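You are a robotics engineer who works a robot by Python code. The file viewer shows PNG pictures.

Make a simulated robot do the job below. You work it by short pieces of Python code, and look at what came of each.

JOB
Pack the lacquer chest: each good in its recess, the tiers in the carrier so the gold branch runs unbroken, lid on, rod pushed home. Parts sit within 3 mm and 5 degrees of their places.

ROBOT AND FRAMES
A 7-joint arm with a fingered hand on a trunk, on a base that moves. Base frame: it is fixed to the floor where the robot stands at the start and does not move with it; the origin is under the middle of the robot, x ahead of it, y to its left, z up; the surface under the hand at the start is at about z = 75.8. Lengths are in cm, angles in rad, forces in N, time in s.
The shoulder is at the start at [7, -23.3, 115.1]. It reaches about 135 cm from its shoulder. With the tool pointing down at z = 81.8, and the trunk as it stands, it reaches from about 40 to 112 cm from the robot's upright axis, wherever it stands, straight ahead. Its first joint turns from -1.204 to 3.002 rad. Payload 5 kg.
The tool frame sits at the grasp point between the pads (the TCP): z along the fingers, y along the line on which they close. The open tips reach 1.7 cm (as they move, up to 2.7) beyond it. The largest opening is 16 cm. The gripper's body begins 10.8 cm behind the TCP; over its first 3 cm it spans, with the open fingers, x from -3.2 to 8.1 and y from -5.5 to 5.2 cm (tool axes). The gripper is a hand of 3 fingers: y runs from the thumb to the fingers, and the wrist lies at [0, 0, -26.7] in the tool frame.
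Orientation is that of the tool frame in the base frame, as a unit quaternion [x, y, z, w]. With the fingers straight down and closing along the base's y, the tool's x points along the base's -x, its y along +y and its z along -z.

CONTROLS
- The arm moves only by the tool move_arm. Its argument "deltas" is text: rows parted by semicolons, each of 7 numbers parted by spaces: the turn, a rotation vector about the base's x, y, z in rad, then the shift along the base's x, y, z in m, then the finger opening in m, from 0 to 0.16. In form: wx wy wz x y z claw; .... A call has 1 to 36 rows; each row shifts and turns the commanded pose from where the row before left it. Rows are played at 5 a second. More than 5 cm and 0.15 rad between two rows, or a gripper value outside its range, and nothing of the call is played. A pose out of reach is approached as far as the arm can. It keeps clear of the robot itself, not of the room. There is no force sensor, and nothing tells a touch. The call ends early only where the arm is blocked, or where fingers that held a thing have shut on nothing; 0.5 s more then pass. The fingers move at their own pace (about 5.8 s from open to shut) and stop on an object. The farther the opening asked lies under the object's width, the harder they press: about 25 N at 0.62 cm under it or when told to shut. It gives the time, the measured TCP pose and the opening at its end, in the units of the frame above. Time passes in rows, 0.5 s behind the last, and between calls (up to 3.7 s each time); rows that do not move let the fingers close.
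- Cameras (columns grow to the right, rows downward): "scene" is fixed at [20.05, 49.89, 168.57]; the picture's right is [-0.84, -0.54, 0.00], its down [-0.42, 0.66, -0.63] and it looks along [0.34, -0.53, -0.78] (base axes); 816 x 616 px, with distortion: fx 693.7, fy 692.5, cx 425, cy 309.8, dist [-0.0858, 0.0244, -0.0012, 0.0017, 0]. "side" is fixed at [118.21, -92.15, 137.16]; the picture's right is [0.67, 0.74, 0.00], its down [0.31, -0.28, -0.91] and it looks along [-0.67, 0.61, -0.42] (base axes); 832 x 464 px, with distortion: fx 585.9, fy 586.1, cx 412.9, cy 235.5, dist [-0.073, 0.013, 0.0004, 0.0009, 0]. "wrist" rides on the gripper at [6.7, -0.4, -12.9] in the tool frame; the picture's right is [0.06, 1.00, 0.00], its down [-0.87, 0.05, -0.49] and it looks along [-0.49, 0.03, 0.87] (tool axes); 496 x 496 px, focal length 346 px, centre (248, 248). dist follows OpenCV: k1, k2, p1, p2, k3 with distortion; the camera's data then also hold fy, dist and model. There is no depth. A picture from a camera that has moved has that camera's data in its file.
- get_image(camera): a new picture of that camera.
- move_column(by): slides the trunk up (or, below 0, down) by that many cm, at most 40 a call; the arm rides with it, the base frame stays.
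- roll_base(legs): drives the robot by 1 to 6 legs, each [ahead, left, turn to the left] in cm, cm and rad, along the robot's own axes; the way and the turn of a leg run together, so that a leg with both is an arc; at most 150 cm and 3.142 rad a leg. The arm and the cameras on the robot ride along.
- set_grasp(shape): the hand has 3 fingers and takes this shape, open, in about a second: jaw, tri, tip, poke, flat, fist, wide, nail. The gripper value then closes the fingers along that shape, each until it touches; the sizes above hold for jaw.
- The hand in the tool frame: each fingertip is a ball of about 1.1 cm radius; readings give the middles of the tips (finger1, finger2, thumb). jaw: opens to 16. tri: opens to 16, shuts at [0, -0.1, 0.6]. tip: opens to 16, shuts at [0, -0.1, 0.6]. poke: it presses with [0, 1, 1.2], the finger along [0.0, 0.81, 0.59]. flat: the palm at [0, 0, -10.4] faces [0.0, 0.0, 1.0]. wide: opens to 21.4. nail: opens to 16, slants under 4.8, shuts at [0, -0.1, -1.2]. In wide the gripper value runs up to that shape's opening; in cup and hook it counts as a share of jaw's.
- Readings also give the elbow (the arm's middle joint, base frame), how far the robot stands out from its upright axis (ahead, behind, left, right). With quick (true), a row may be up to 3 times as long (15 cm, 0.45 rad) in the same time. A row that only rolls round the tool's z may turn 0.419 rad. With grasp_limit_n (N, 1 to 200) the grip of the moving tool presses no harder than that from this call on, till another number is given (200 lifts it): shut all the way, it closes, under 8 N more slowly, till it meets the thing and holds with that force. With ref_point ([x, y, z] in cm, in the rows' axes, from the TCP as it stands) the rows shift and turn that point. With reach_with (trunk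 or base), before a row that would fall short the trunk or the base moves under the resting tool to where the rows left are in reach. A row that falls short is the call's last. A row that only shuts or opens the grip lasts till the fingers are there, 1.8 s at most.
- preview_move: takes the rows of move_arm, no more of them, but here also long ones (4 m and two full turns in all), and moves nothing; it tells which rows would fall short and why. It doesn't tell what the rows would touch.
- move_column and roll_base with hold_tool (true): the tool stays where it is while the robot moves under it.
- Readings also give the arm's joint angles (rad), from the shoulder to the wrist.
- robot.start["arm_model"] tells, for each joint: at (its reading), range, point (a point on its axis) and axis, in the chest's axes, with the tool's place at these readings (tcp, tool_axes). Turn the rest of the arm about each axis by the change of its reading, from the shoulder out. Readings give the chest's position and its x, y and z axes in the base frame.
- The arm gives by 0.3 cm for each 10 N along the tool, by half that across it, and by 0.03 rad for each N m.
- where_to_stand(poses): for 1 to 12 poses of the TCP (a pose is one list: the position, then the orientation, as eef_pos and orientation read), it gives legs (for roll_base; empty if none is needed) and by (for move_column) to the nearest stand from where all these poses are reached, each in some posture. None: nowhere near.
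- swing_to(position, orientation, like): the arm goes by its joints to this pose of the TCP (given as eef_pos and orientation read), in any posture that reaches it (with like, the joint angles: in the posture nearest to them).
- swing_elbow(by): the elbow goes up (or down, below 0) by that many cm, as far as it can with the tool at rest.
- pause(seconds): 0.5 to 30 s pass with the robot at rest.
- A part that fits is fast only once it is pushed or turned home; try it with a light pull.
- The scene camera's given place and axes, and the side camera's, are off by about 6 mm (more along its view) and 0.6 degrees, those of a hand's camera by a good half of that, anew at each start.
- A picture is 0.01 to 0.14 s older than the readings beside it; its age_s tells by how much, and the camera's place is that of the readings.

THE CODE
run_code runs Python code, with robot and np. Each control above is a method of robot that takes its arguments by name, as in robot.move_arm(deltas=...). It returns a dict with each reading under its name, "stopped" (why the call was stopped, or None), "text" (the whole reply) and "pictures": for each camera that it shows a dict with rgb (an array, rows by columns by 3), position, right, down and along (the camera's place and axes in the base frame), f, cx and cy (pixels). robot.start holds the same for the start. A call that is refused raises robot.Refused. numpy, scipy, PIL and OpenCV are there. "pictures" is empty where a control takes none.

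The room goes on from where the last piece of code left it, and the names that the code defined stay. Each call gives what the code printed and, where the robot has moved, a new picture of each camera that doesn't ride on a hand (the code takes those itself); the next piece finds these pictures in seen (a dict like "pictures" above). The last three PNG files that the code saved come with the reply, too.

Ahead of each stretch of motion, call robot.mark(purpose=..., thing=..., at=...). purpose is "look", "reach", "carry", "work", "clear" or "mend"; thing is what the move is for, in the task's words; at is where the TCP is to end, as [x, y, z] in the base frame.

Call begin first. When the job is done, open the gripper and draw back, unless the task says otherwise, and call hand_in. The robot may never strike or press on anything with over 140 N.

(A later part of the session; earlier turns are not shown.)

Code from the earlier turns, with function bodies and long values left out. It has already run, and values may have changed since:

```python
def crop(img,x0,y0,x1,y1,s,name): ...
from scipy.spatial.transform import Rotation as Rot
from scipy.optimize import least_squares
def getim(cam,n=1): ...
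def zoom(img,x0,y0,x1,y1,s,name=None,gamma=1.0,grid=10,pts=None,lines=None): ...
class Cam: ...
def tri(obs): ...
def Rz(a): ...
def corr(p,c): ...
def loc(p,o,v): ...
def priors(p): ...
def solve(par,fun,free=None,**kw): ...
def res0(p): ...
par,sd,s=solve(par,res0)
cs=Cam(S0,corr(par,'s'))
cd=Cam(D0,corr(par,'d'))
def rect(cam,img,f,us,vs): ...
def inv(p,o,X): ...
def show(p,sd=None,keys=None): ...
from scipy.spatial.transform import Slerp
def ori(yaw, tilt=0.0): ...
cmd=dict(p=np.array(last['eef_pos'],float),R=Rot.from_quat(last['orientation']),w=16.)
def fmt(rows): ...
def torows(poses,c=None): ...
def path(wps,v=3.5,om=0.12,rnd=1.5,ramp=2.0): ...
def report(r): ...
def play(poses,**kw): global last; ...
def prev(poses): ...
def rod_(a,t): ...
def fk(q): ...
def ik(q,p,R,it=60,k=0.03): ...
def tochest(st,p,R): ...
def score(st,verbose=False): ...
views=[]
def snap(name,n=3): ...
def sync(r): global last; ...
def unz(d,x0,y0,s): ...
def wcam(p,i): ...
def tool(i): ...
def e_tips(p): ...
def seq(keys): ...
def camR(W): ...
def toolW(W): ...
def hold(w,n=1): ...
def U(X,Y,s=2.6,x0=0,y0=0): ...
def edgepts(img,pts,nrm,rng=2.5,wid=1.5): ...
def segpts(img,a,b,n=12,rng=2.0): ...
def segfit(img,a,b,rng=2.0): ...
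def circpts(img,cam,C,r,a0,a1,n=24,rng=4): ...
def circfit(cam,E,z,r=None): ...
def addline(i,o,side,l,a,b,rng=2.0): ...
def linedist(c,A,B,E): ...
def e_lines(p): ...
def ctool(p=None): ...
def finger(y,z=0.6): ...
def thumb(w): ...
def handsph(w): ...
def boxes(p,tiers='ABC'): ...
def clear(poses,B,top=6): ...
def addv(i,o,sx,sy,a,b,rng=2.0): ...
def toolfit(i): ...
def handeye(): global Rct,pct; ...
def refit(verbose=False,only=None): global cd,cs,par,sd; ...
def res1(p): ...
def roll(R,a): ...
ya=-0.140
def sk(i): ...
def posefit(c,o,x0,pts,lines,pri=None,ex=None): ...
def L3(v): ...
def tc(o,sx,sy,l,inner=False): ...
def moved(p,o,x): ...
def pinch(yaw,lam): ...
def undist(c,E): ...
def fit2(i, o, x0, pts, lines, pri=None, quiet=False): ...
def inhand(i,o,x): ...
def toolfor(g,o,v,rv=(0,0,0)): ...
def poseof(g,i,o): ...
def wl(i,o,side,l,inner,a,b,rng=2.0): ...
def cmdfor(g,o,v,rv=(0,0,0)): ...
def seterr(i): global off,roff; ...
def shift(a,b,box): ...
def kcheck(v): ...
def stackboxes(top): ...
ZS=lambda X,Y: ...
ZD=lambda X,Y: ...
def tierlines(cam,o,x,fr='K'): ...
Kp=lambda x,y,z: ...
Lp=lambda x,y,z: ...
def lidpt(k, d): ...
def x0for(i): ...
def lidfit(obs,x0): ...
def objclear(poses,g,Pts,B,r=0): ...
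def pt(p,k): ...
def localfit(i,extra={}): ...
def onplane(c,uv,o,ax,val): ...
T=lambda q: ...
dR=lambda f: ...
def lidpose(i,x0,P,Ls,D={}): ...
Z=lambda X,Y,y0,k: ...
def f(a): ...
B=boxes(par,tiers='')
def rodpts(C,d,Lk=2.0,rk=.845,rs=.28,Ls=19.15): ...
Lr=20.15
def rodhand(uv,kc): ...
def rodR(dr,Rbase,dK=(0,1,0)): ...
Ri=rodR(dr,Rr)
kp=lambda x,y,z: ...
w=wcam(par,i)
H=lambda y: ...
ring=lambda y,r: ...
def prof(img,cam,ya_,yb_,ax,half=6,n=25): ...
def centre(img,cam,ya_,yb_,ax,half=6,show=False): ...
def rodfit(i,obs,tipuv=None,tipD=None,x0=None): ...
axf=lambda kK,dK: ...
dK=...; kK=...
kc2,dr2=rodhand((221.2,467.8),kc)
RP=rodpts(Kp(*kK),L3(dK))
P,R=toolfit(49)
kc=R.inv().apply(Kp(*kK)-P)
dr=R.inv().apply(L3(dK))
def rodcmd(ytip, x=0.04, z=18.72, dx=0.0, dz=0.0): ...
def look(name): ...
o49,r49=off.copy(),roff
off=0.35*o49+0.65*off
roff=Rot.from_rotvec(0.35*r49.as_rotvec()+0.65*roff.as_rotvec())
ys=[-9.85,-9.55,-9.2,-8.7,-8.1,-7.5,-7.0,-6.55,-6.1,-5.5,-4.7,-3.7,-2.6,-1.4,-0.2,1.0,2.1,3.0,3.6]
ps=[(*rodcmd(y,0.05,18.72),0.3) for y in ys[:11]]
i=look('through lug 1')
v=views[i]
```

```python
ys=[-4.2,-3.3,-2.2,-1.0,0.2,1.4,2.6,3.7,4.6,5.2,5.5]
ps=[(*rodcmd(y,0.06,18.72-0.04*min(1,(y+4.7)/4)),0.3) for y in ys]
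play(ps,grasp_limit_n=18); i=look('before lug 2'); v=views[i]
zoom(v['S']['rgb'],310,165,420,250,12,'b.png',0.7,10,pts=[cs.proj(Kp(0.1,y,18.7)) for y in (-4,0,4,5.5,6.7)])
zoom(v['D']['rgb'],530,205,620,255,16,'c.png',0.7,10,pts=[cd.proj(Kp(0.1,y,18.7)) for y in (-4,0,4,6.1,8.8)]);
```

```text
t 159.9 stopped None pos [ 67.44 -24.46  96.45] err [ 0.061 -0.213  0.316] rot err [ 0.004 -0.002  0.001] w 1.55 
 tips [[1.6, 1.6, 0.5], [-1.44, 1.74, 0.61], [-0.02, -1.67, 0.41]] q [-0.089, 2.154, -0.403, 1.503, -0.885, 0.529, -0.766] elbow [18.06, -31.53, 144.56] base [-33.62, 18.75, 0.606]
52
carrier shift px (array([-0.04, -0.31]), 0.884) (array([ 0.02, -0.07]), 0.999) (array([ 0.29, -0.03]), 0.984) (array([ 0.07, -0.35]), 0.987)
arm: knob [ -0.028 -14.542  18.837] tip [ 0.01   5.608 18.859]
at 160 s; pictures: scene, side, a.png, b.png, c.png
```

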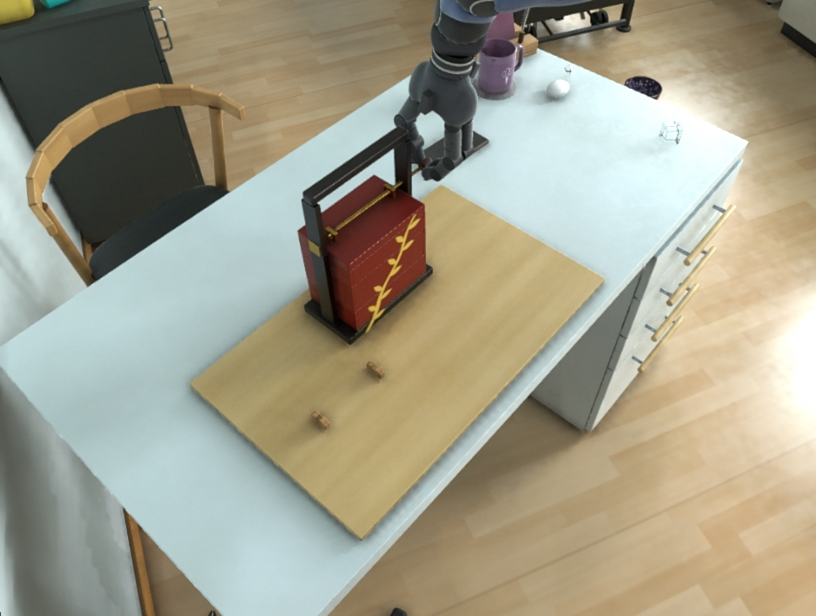

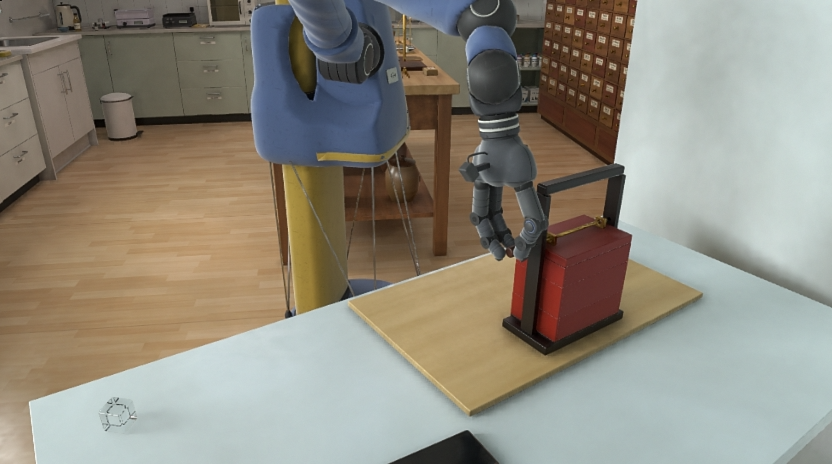

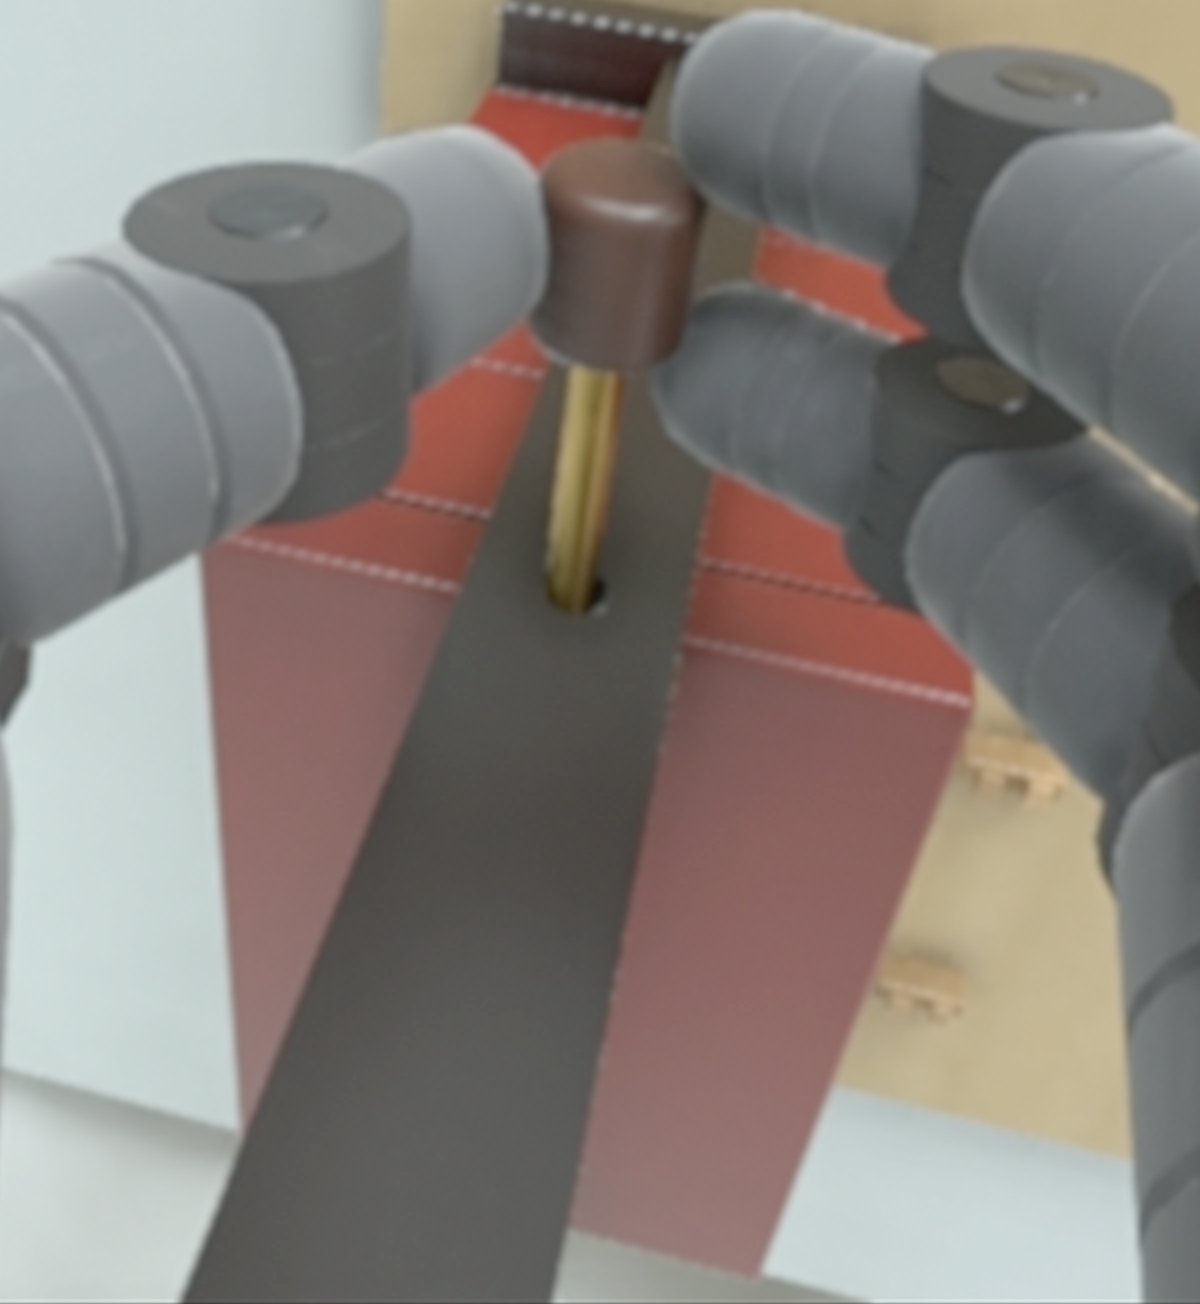

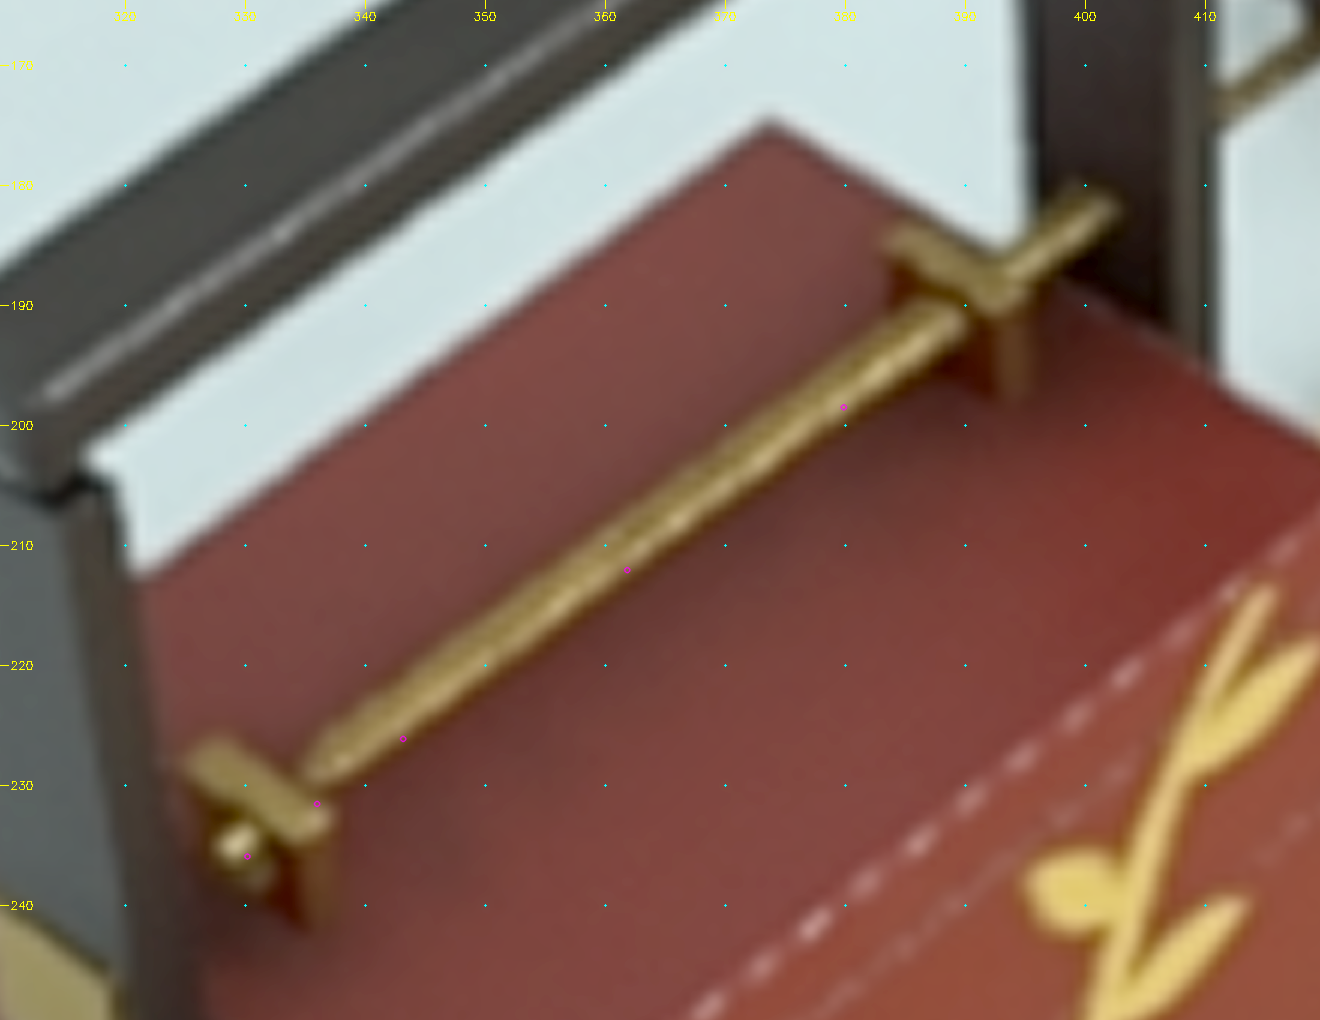

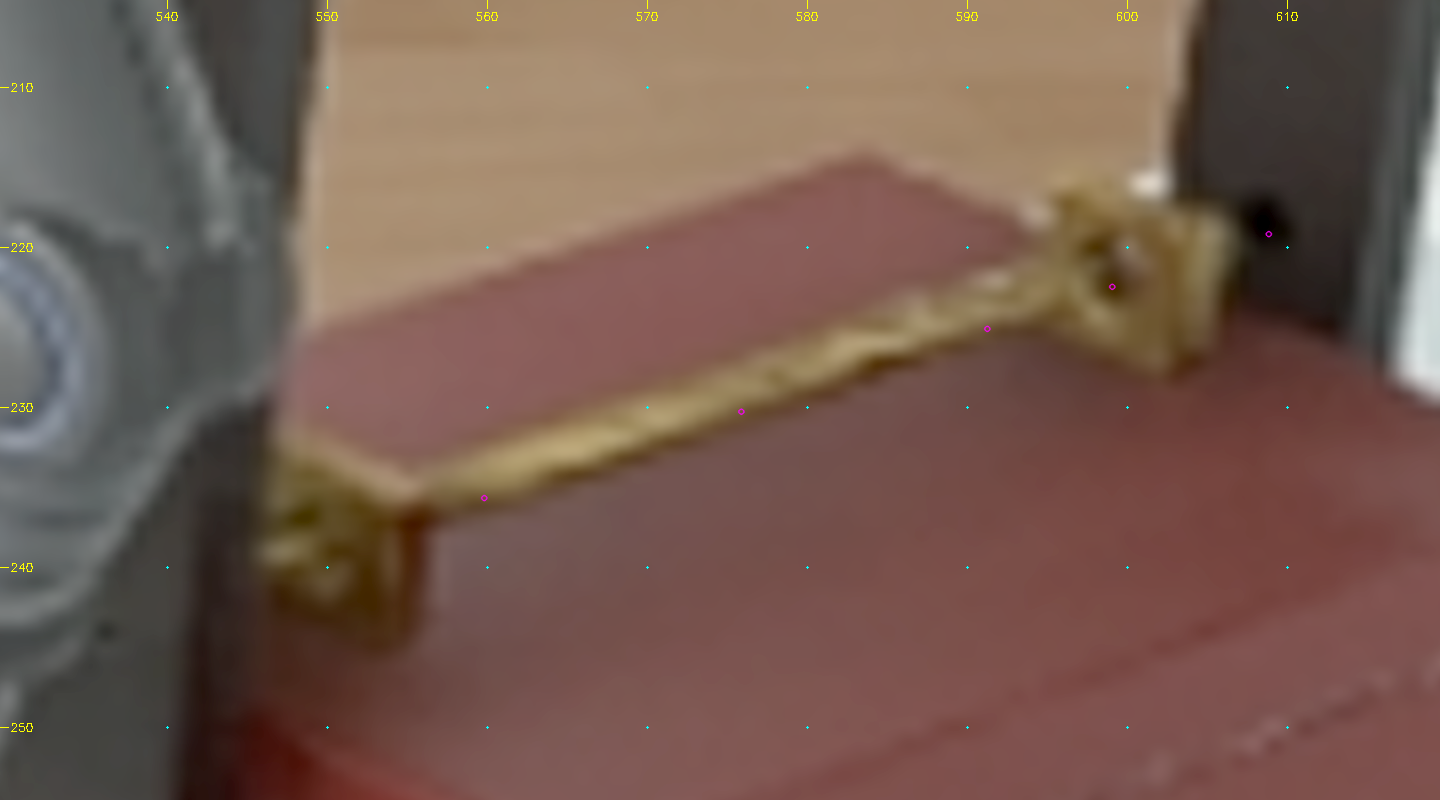

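```python
def linefit(v,segs,x0=(0.1,18.9,0,0.01)):
    a=np.array(x0,float)
    for it in range(2):
        ax=lambda y: Kp(a[0]+a[2]*y,y,a[1]+a[3]*y)
        obs=[(c,centre(v[n]['rgb'],c,p,q,ax,4)) for c,n in((cs,'S'),(cd,'D')) for p,q in segs]
        f=lambda b:[linedist(c,Kp(b[0]-9*b[2],-9,b[1]-9*b[3]),Kp(b[0]+9*b[2],9,b[1]+9*b[3]),undist(c,np.array([u])))[0] for c,u in obs]
        s=least_squares(f,a); a=s.x
    print('line',a,'res',np.round(s.fun,2),'at post',a[:2]-9.3*a[2:],'at lug2',a[:2]+6.3*a[2:]); return a
a=linefit(v,[(-4,-2),(-2,0),(0,2),(2,4.3)])
# centre of the second lug's faces from the fixed cameras
print(tri([(cs,U(243,853,12,310,165)),(cd,np.array([598.9,222.2])+cd.proj(Kp(.1,6.75,18.7))-cd.proj(Kp(.1,6.12,18.7)))]))
print(inv(par,'K',tri([(cs,U(243,853,12,310,165)),(cd,np.array([598.9,222.2])+cd.proj(Kp(.1,6.75,18.7))-cd.proj(Kp(.1,6.12,18.7)))])[0]))
zoom(v['W']['rgb'],215,290,275,345,14,'a.png',0.6,5);
```

```text
line [ 0.169 19.078 -0.001  0.018] res [ 0.01  0.01 -0.04  0.02 -0.05  0.02  0.1  -0.07] at post [ 0.182 18.914] at lug2 [ 0.161 19.189]
(array([70.423, -3.216, 95.818]), [array([0.2, 0. ]), array([ 0.1, -0. ])])
[ 0.109  6.715 18.753]
at 160 s; pictures: a.png
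```

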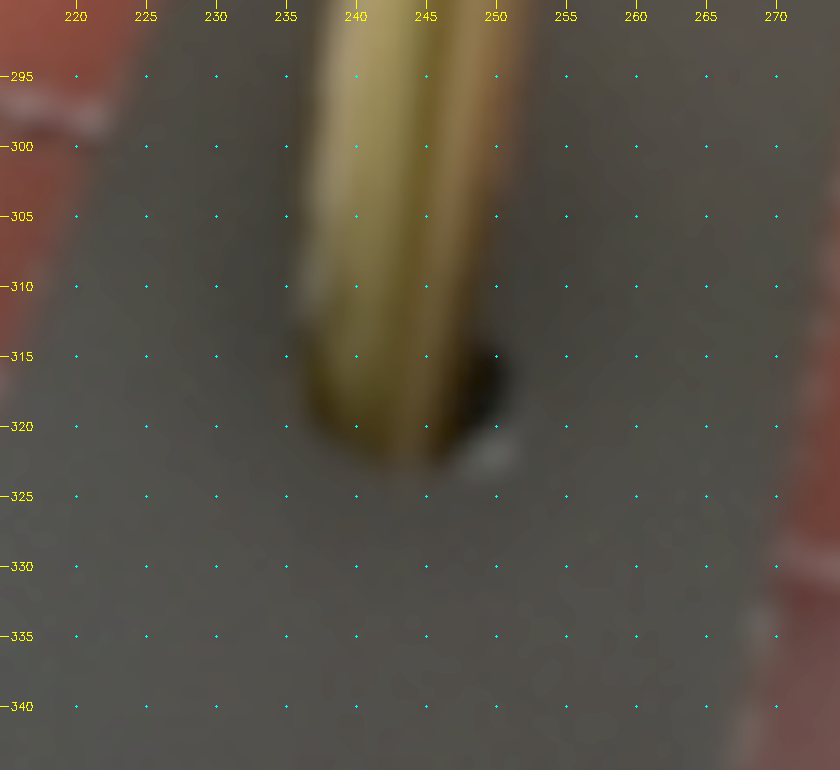

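```python
ps=[(*rodcmd(5.5+0.2*f,0.06-0.04*f,18.68-0.08*f,0.001*f,-0.016*f),0.3) for f in (0.5,1.0)]
play(ps,grasp_limit_n=18); i=look('at lug 2'); v=views[i]
a=linefit(v,[(-4,-2),(-2,0),(0,2),(2,4.3)],(0.1,18.8,0,0))
zoom(v['S']['rgb'],310,165,420,250,12,'b.png',0.7,10,pts=[cs.proj(Kp(0.1,y,18.75)) for y in (-4,0,4,5.5,6.7)])
zoom(v['D']['rgb'],530,205,620,255,16,'c.png',0.7,10,pts=[cd.proj(Kp(0.1,y,18.75)) for y in (-4,0,4,6.1,8.8)]);
zoom(v['W']['rgb'],195,190,305,345,7,'a.png',0.6,10);
```

```text
t 160.8 stopped None pos [ 67.3  -24.29  96.39] err [-0.063 -0.255  0.251] rot err [ 0.006 -0.001  0.001] w 1.55 
 tips [[1.6, 1.6, 0.5], [-1.57, 1.67, 0.52], [-0.02, -1.67, 0.41]] q [-0.101, 2.161, -0.394, 1.508, -0.888, 0.524, -0.761] elbow [17.95, -31.35, 144.57] base [-33.62, 18.75, 0.605]
53
carrier shift px (array([-0.06, -0.29]), 0.885) (array([ 0.01, -0.07]), 0.999) (array([ 0.28, -0.05]), 0.984) (array([ 0.09, -0.35]), 0.987)
arm: knob [ -0.029 -14.501  18.898] tip [ 0.041  5.648 18.67 ]
line [ 0.148 18.802 -0.001  0.007] res [ 0.05 -0.05 -0.05  0.05 -0.36  0.59 -0.12 -0.12] at post [ 0.155 18.733] at lug2 [ 0.144 18.849]
at 161 s; pictures: scene, side, b.png, c.png, a.png
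```

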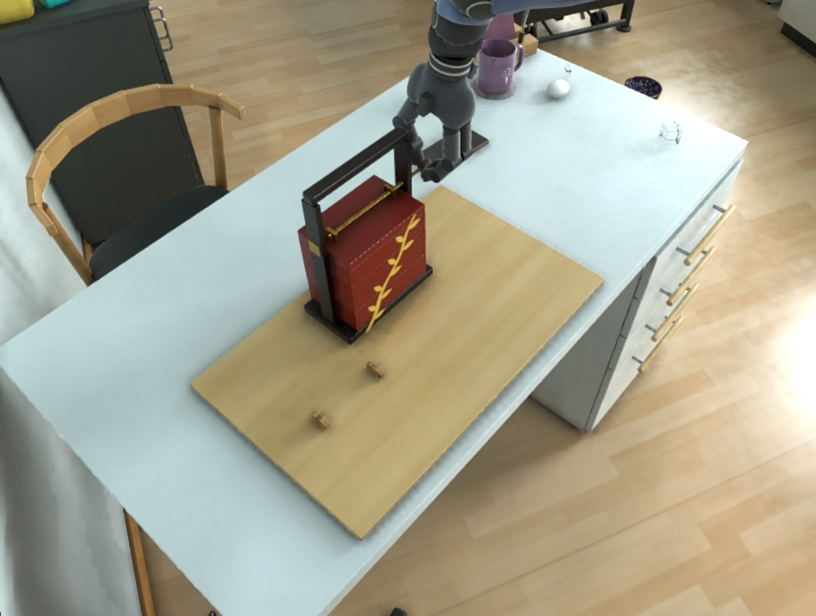

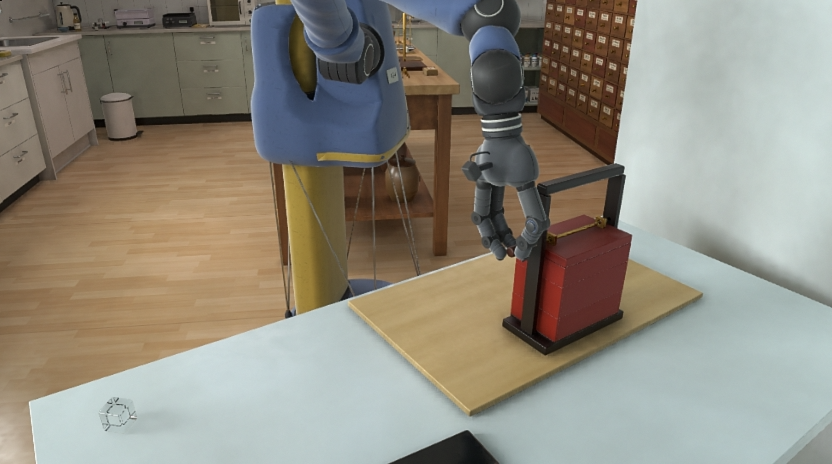

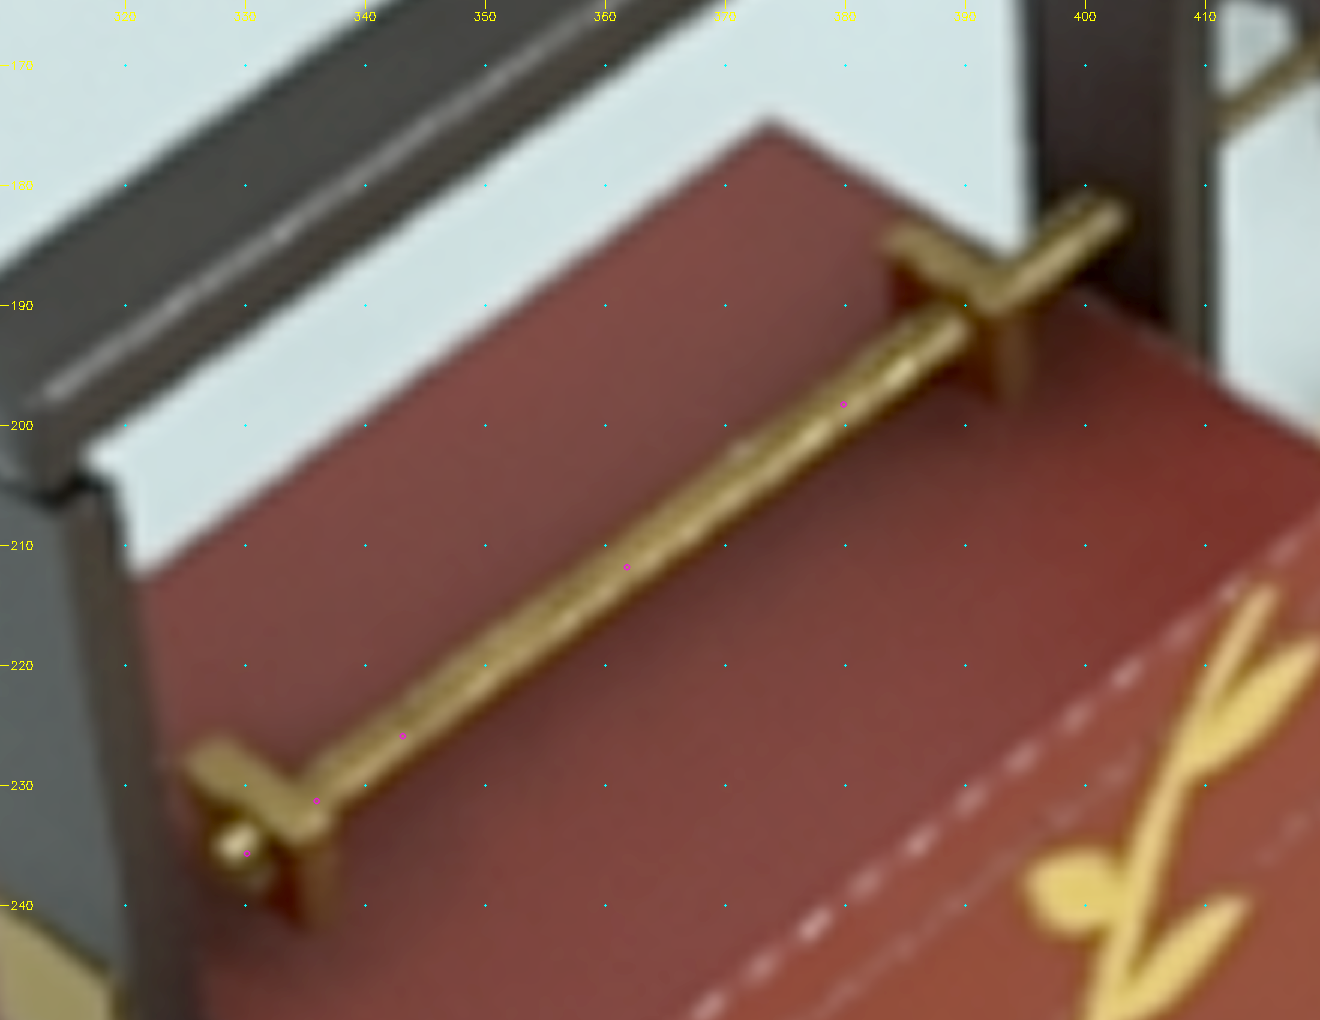

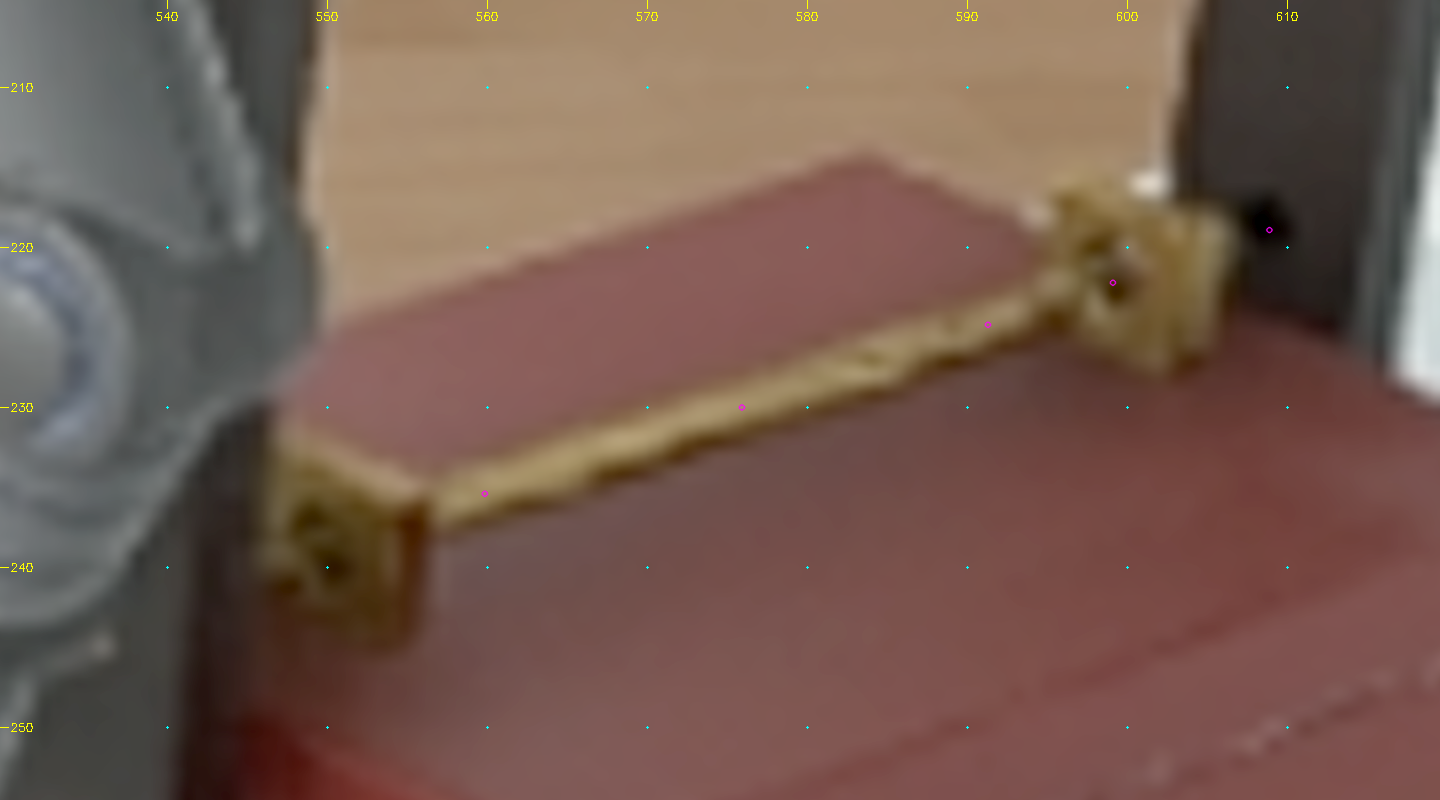

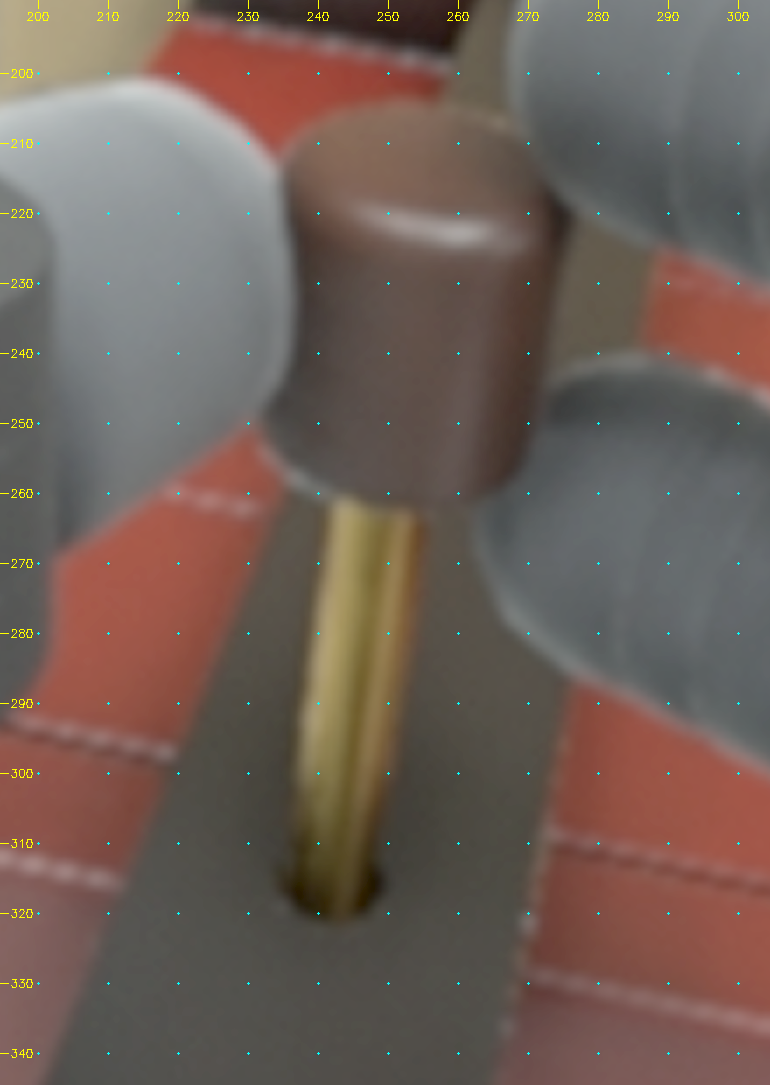

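```python
ps=[(*rodcmd(y,0.02,18.60,0.0,-0.018),0.3) for y in (5.95,6.25,6.6,7.0,7.4,7.7)]
clear([(a+off,b,1.5) for a,b,c in ps],B)
play(ps,grasp_limit_n=18); i=look('through lug 2'); v=views[i]
a=linefit(v,[(-4,-2),(-2,0),(0,2),(2,4.3)],(0.1,18.8,0,0))
zoom(v['S']['rgb'],300,140,450,260,9,'b.png',0.7,10)
zoom(v['D']['rgb'],490,195,635,275,10,'c.png',0.7,10);
zoom(v['W']['rgb'],150,160,350,345,6,'a.png',0.6,10);
```

```text
6 rows [('post-1', (0.46, 5, [-1.5, 1.8, 0.6])), ('stack', (1.74, 5, [-1.5, 1.8, 0.6])), ('bar', (1.89, 5, [-2.7, 0.0, -12.0])), ('lug-1', (3.61, 5, [-1.5, 1.8, 0.6])), ('Kbase', (15.77, 5, [-1.5, 1.8, 0.6])), ('lug1', (16.23, 5, [-1.5, 1.8, 0.6]))]
t 162.2 stopped None pos [ 67.76 -22.27  96.31] err [ 0.113 -0.215  0.196] rot err [ 0.008 -0.001 -0.   ] w 1.55 
 tips [[1.6, 1.6, 0.5], [-1.57, 1.67, 0.52], [-0.02, -1.67, 0.41]] q [-0.129, 2.164, -0.356, 1.52, -0.892, 0.513, -0.733] elbow [18.68, -30.54, 144.98] base [-33.62, 18.75, 0.605]
54
carrier shift px (array([-0.03, -0.29]), 0.885) (array([ 0.01, -0.09]), 0.999) (array([ 0.27, -0.04]), 0.984) (array([ 0.09, -0.32]), 0.988)
arm: knob [ -0.046 -12.322  18.64 ] tip [-0.04   7.826 18.366]
line [ 0.155 18.797  0.001  0.01 ] res [ 0.03 -0.01 -0.06  0.04 -0.4   0.66 -0.14 -0.13] at post [ 0.148 18.708] at lug2 [ 0.16  18.857]
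at 162 s; pictures: scene, side, b.png, c.png, a.png
```

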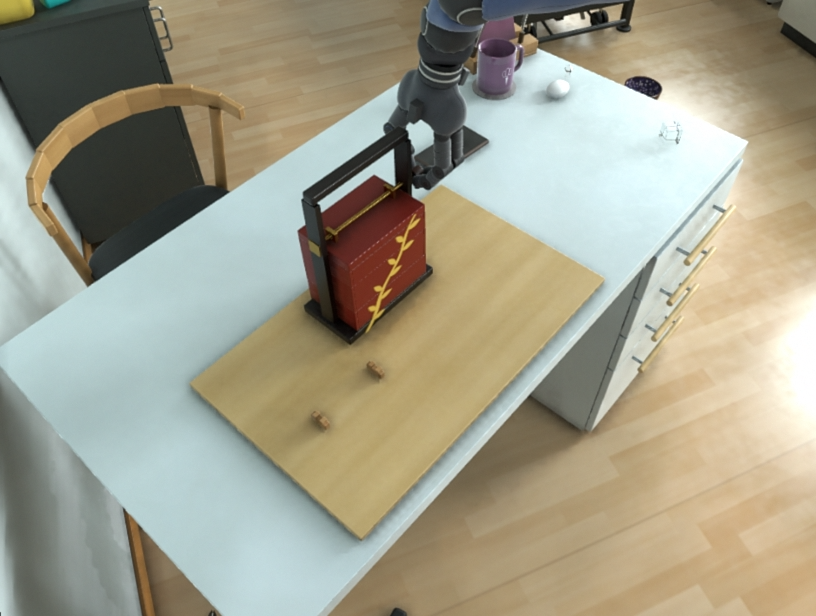

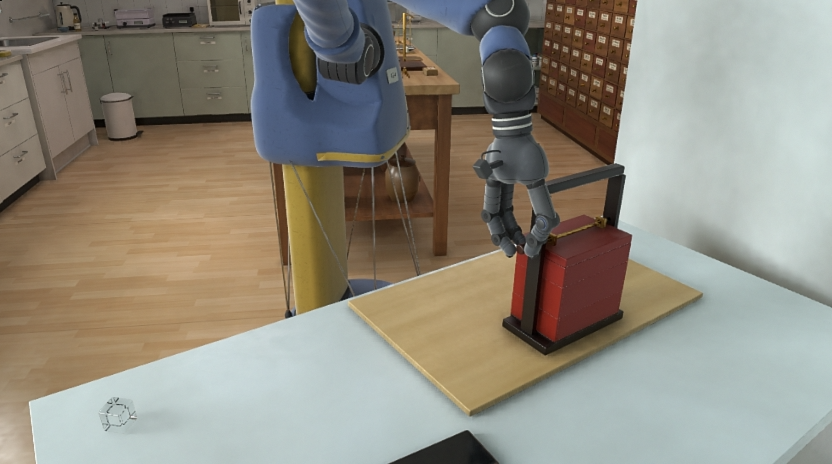

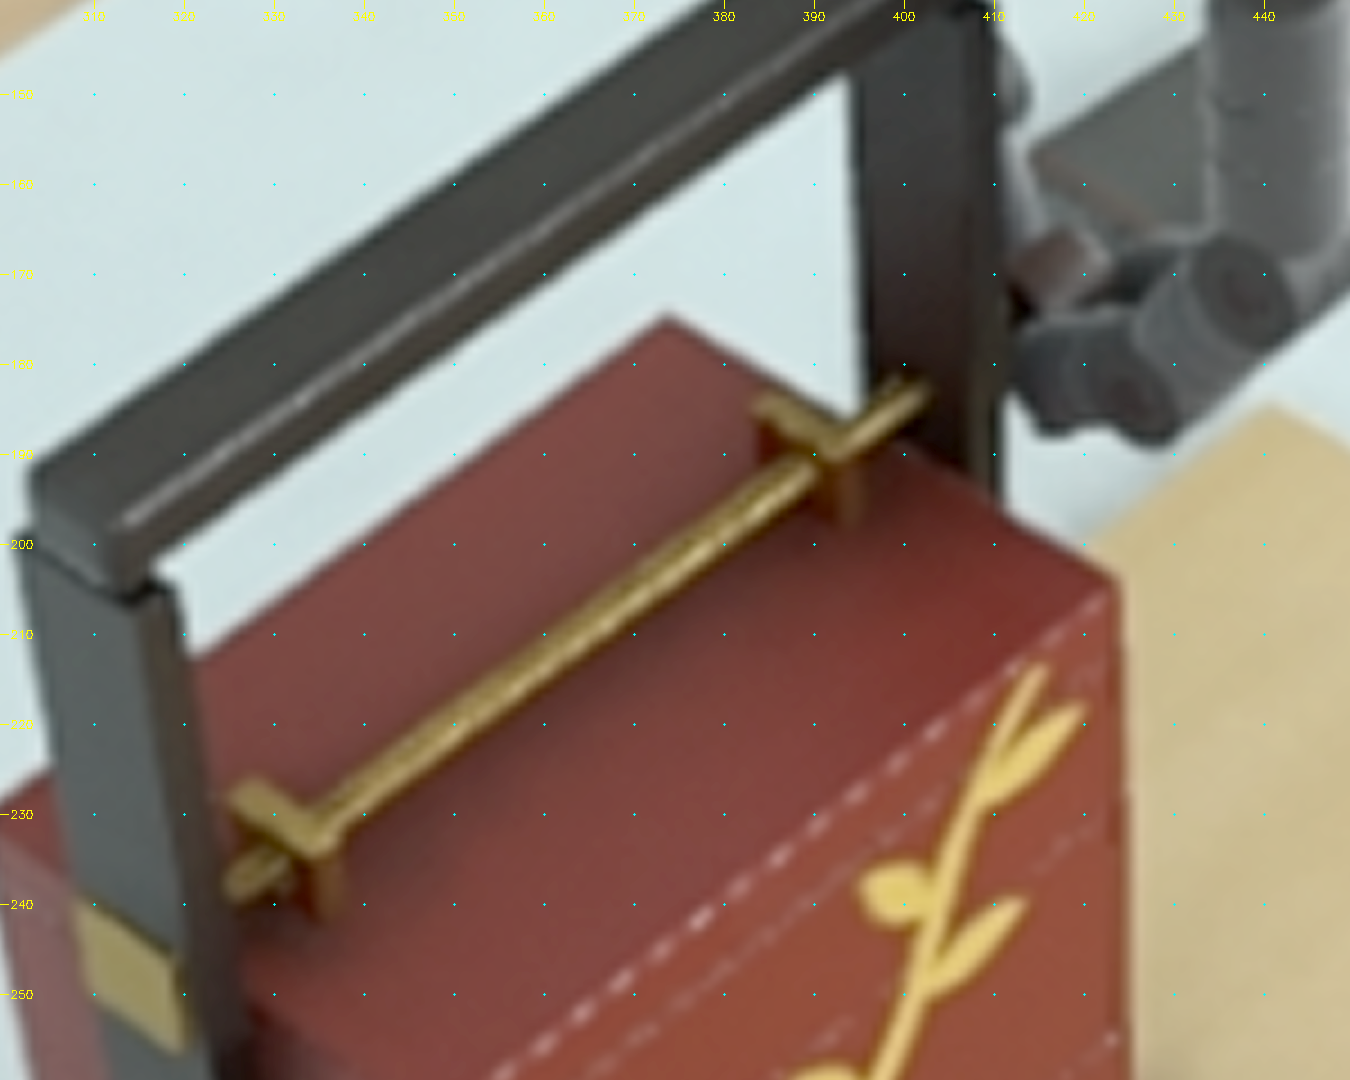

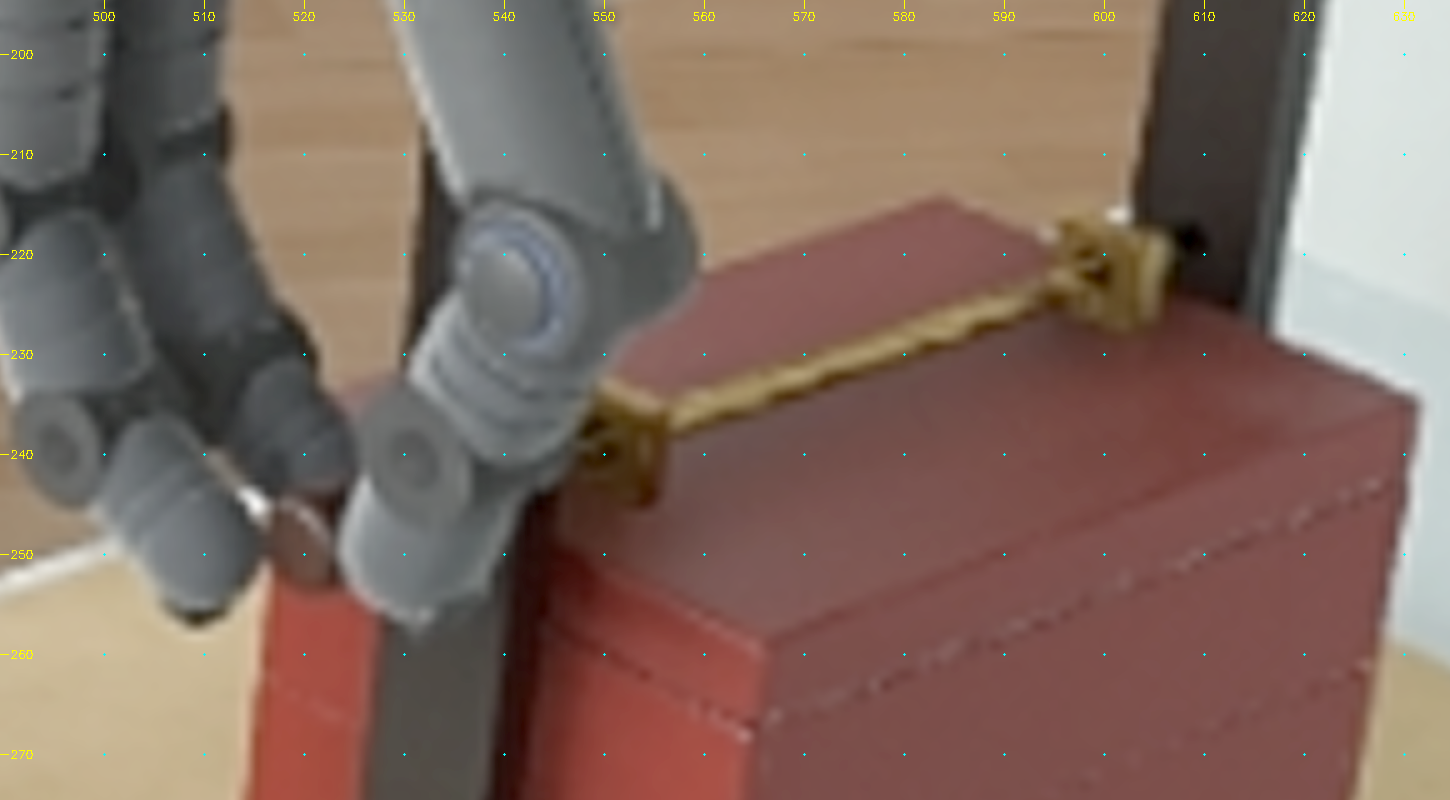

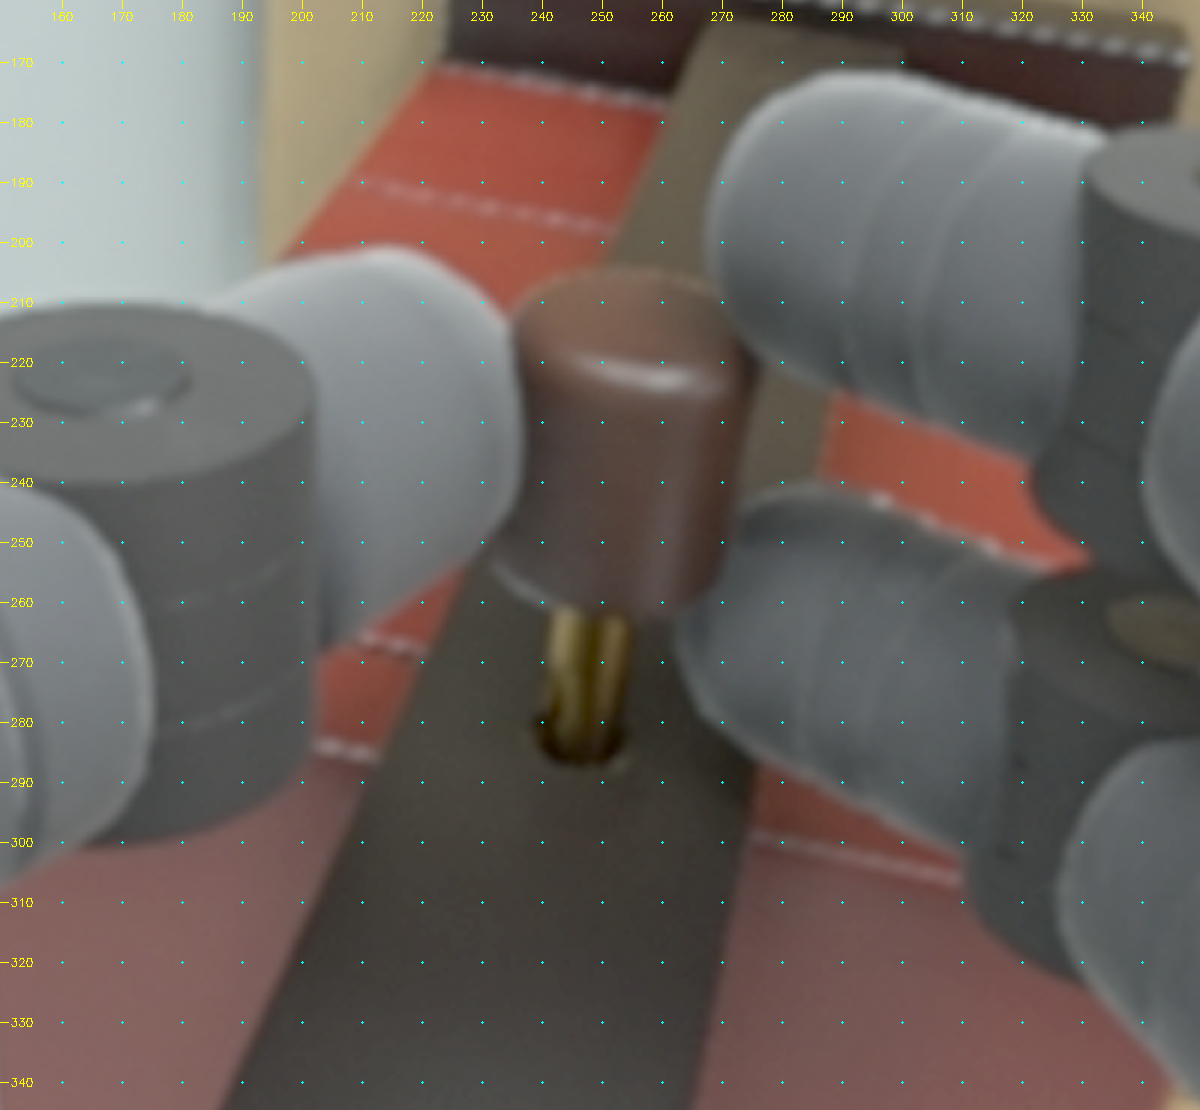

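```python
th2=np.array([0,-2.5,0.5]); off=np.array([0.0,-0.2,0.22]); roff=Rot.from_rotvec([0.006,-0.001,0.])
R2=roll(ori(ya+np.pi/2+0.04,0.14),-0.18); Rc=cmd['R']; p0=cmd['p'].copy()
sl=Slerp([0,1],Rot.concatenate([roff*Rc,R2]))
tcmd=lambda x,y,z,f=1.:(Kp(x,y,z)-sl(f).apply(th2)-off,roff.inv()*sl(f))
rel=[(p0,Rc,1.9),(p0+L3([0,-.03,0]),Rc,2.45),(p0+L3([0,-.12,0]),Rc,2.6)]
print(inv(par,'K',p0+off+(roff*Rc).apply(th2)))
save=dict(cmd); cmd.update(p=rel[-1][0],w=2.6)
ps1=path([(*tcmd(2.45,-14.1,19.05,.35),2.6),(*tcmd(1.6,-15.15,18.9,.7),2.6),(*tcmd(0.3,-15.15,18.72,.95),2.6),(*tcmd(0.05,-14.95,18.68,1),2.6,0.5)],v=0.9,rnd=1.2)
cmd.update(save)
B3=dict(B); B3['knob']=(Kp(0.05,-12.37,18.68),ya,np.array([.845,1.0,.6]))
clear([(a+off,roff*b,c) for a,b,c in ps1],B3)
robot.mark(purpose='reach',thing='rod',at=[float(a) for a in ps1[-1][0]])
play(rel+ps1,grasp_limit_n=18)
v=snap('thumb behind knob'); i=len(views)-1; print(i); kcheck(v)
a=linefit(v,[(-4,-2),(-2,0),(0,2),(2,4.3)],(0.1,18.7,0,0))
zoom(v['S']['rgb'],300,140,450,260,9,'b.png',0.7,10)
zoom(v['D']['rgb'],490,195,635,275,10,'c.png',0.7,10);
zoom(v['W']['rgb'],0,0,496,496,2.6,'a.png',0.6,0);
```

```text
[  2.555 -12.379  19.23 ]
8 rows [('knob', (0.42, 0, [-1.5, 2.3, 0.6])), ('post-1', (0.82, 0, [-1.5, 2.3, 0.6])), ('stack', (1.92, 0, [-1.5, 2.3, 0.6])), ('bar', (2.08, 0, [-2.7, 0.0, -12.0])), ('lug-1', (3.91, 0, [-1.5, 2.3, 0.6])), ('Kbase', (15.7, 7, [-1.5, 2.3, 0.6]))]
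t 165.2 stopped None pos [ 64.95 -24.39  95.87] err [ 0.138 -0.177  0.301] rot err [0.003 0.001 0.003] w 2.59 
 tips [[1.49, 2.28, 0.6], [-1.49, 2.31, 0.65], [0.01, -2.51, 0.49]] q [0.04, 2.124, -0.482, 1.56, -0.878, 0.527, -0.747] elbow [15.27, -34.95, 143.28] base [-33.62, 18.75, 0.606]
55
carrier shift px (array([-0.04, -0.29]), 0.885) (array([ 0.01, -0.07]), 0.999) (array([ 0.27, -0.03]), 0.984) (array([ 0.06, -0.34]), 0.988)
line [ 0.02  18.74  -0.017  0.   ] res [-0.05  0.06  0.02 -0.03 -0.3   0.63 -0.35  0.02] at post [ 0.174 18.737] at lug2 [-0.085 18.743]
at 165 s; pictures: scene, side, b.png, c.png, a.png
```

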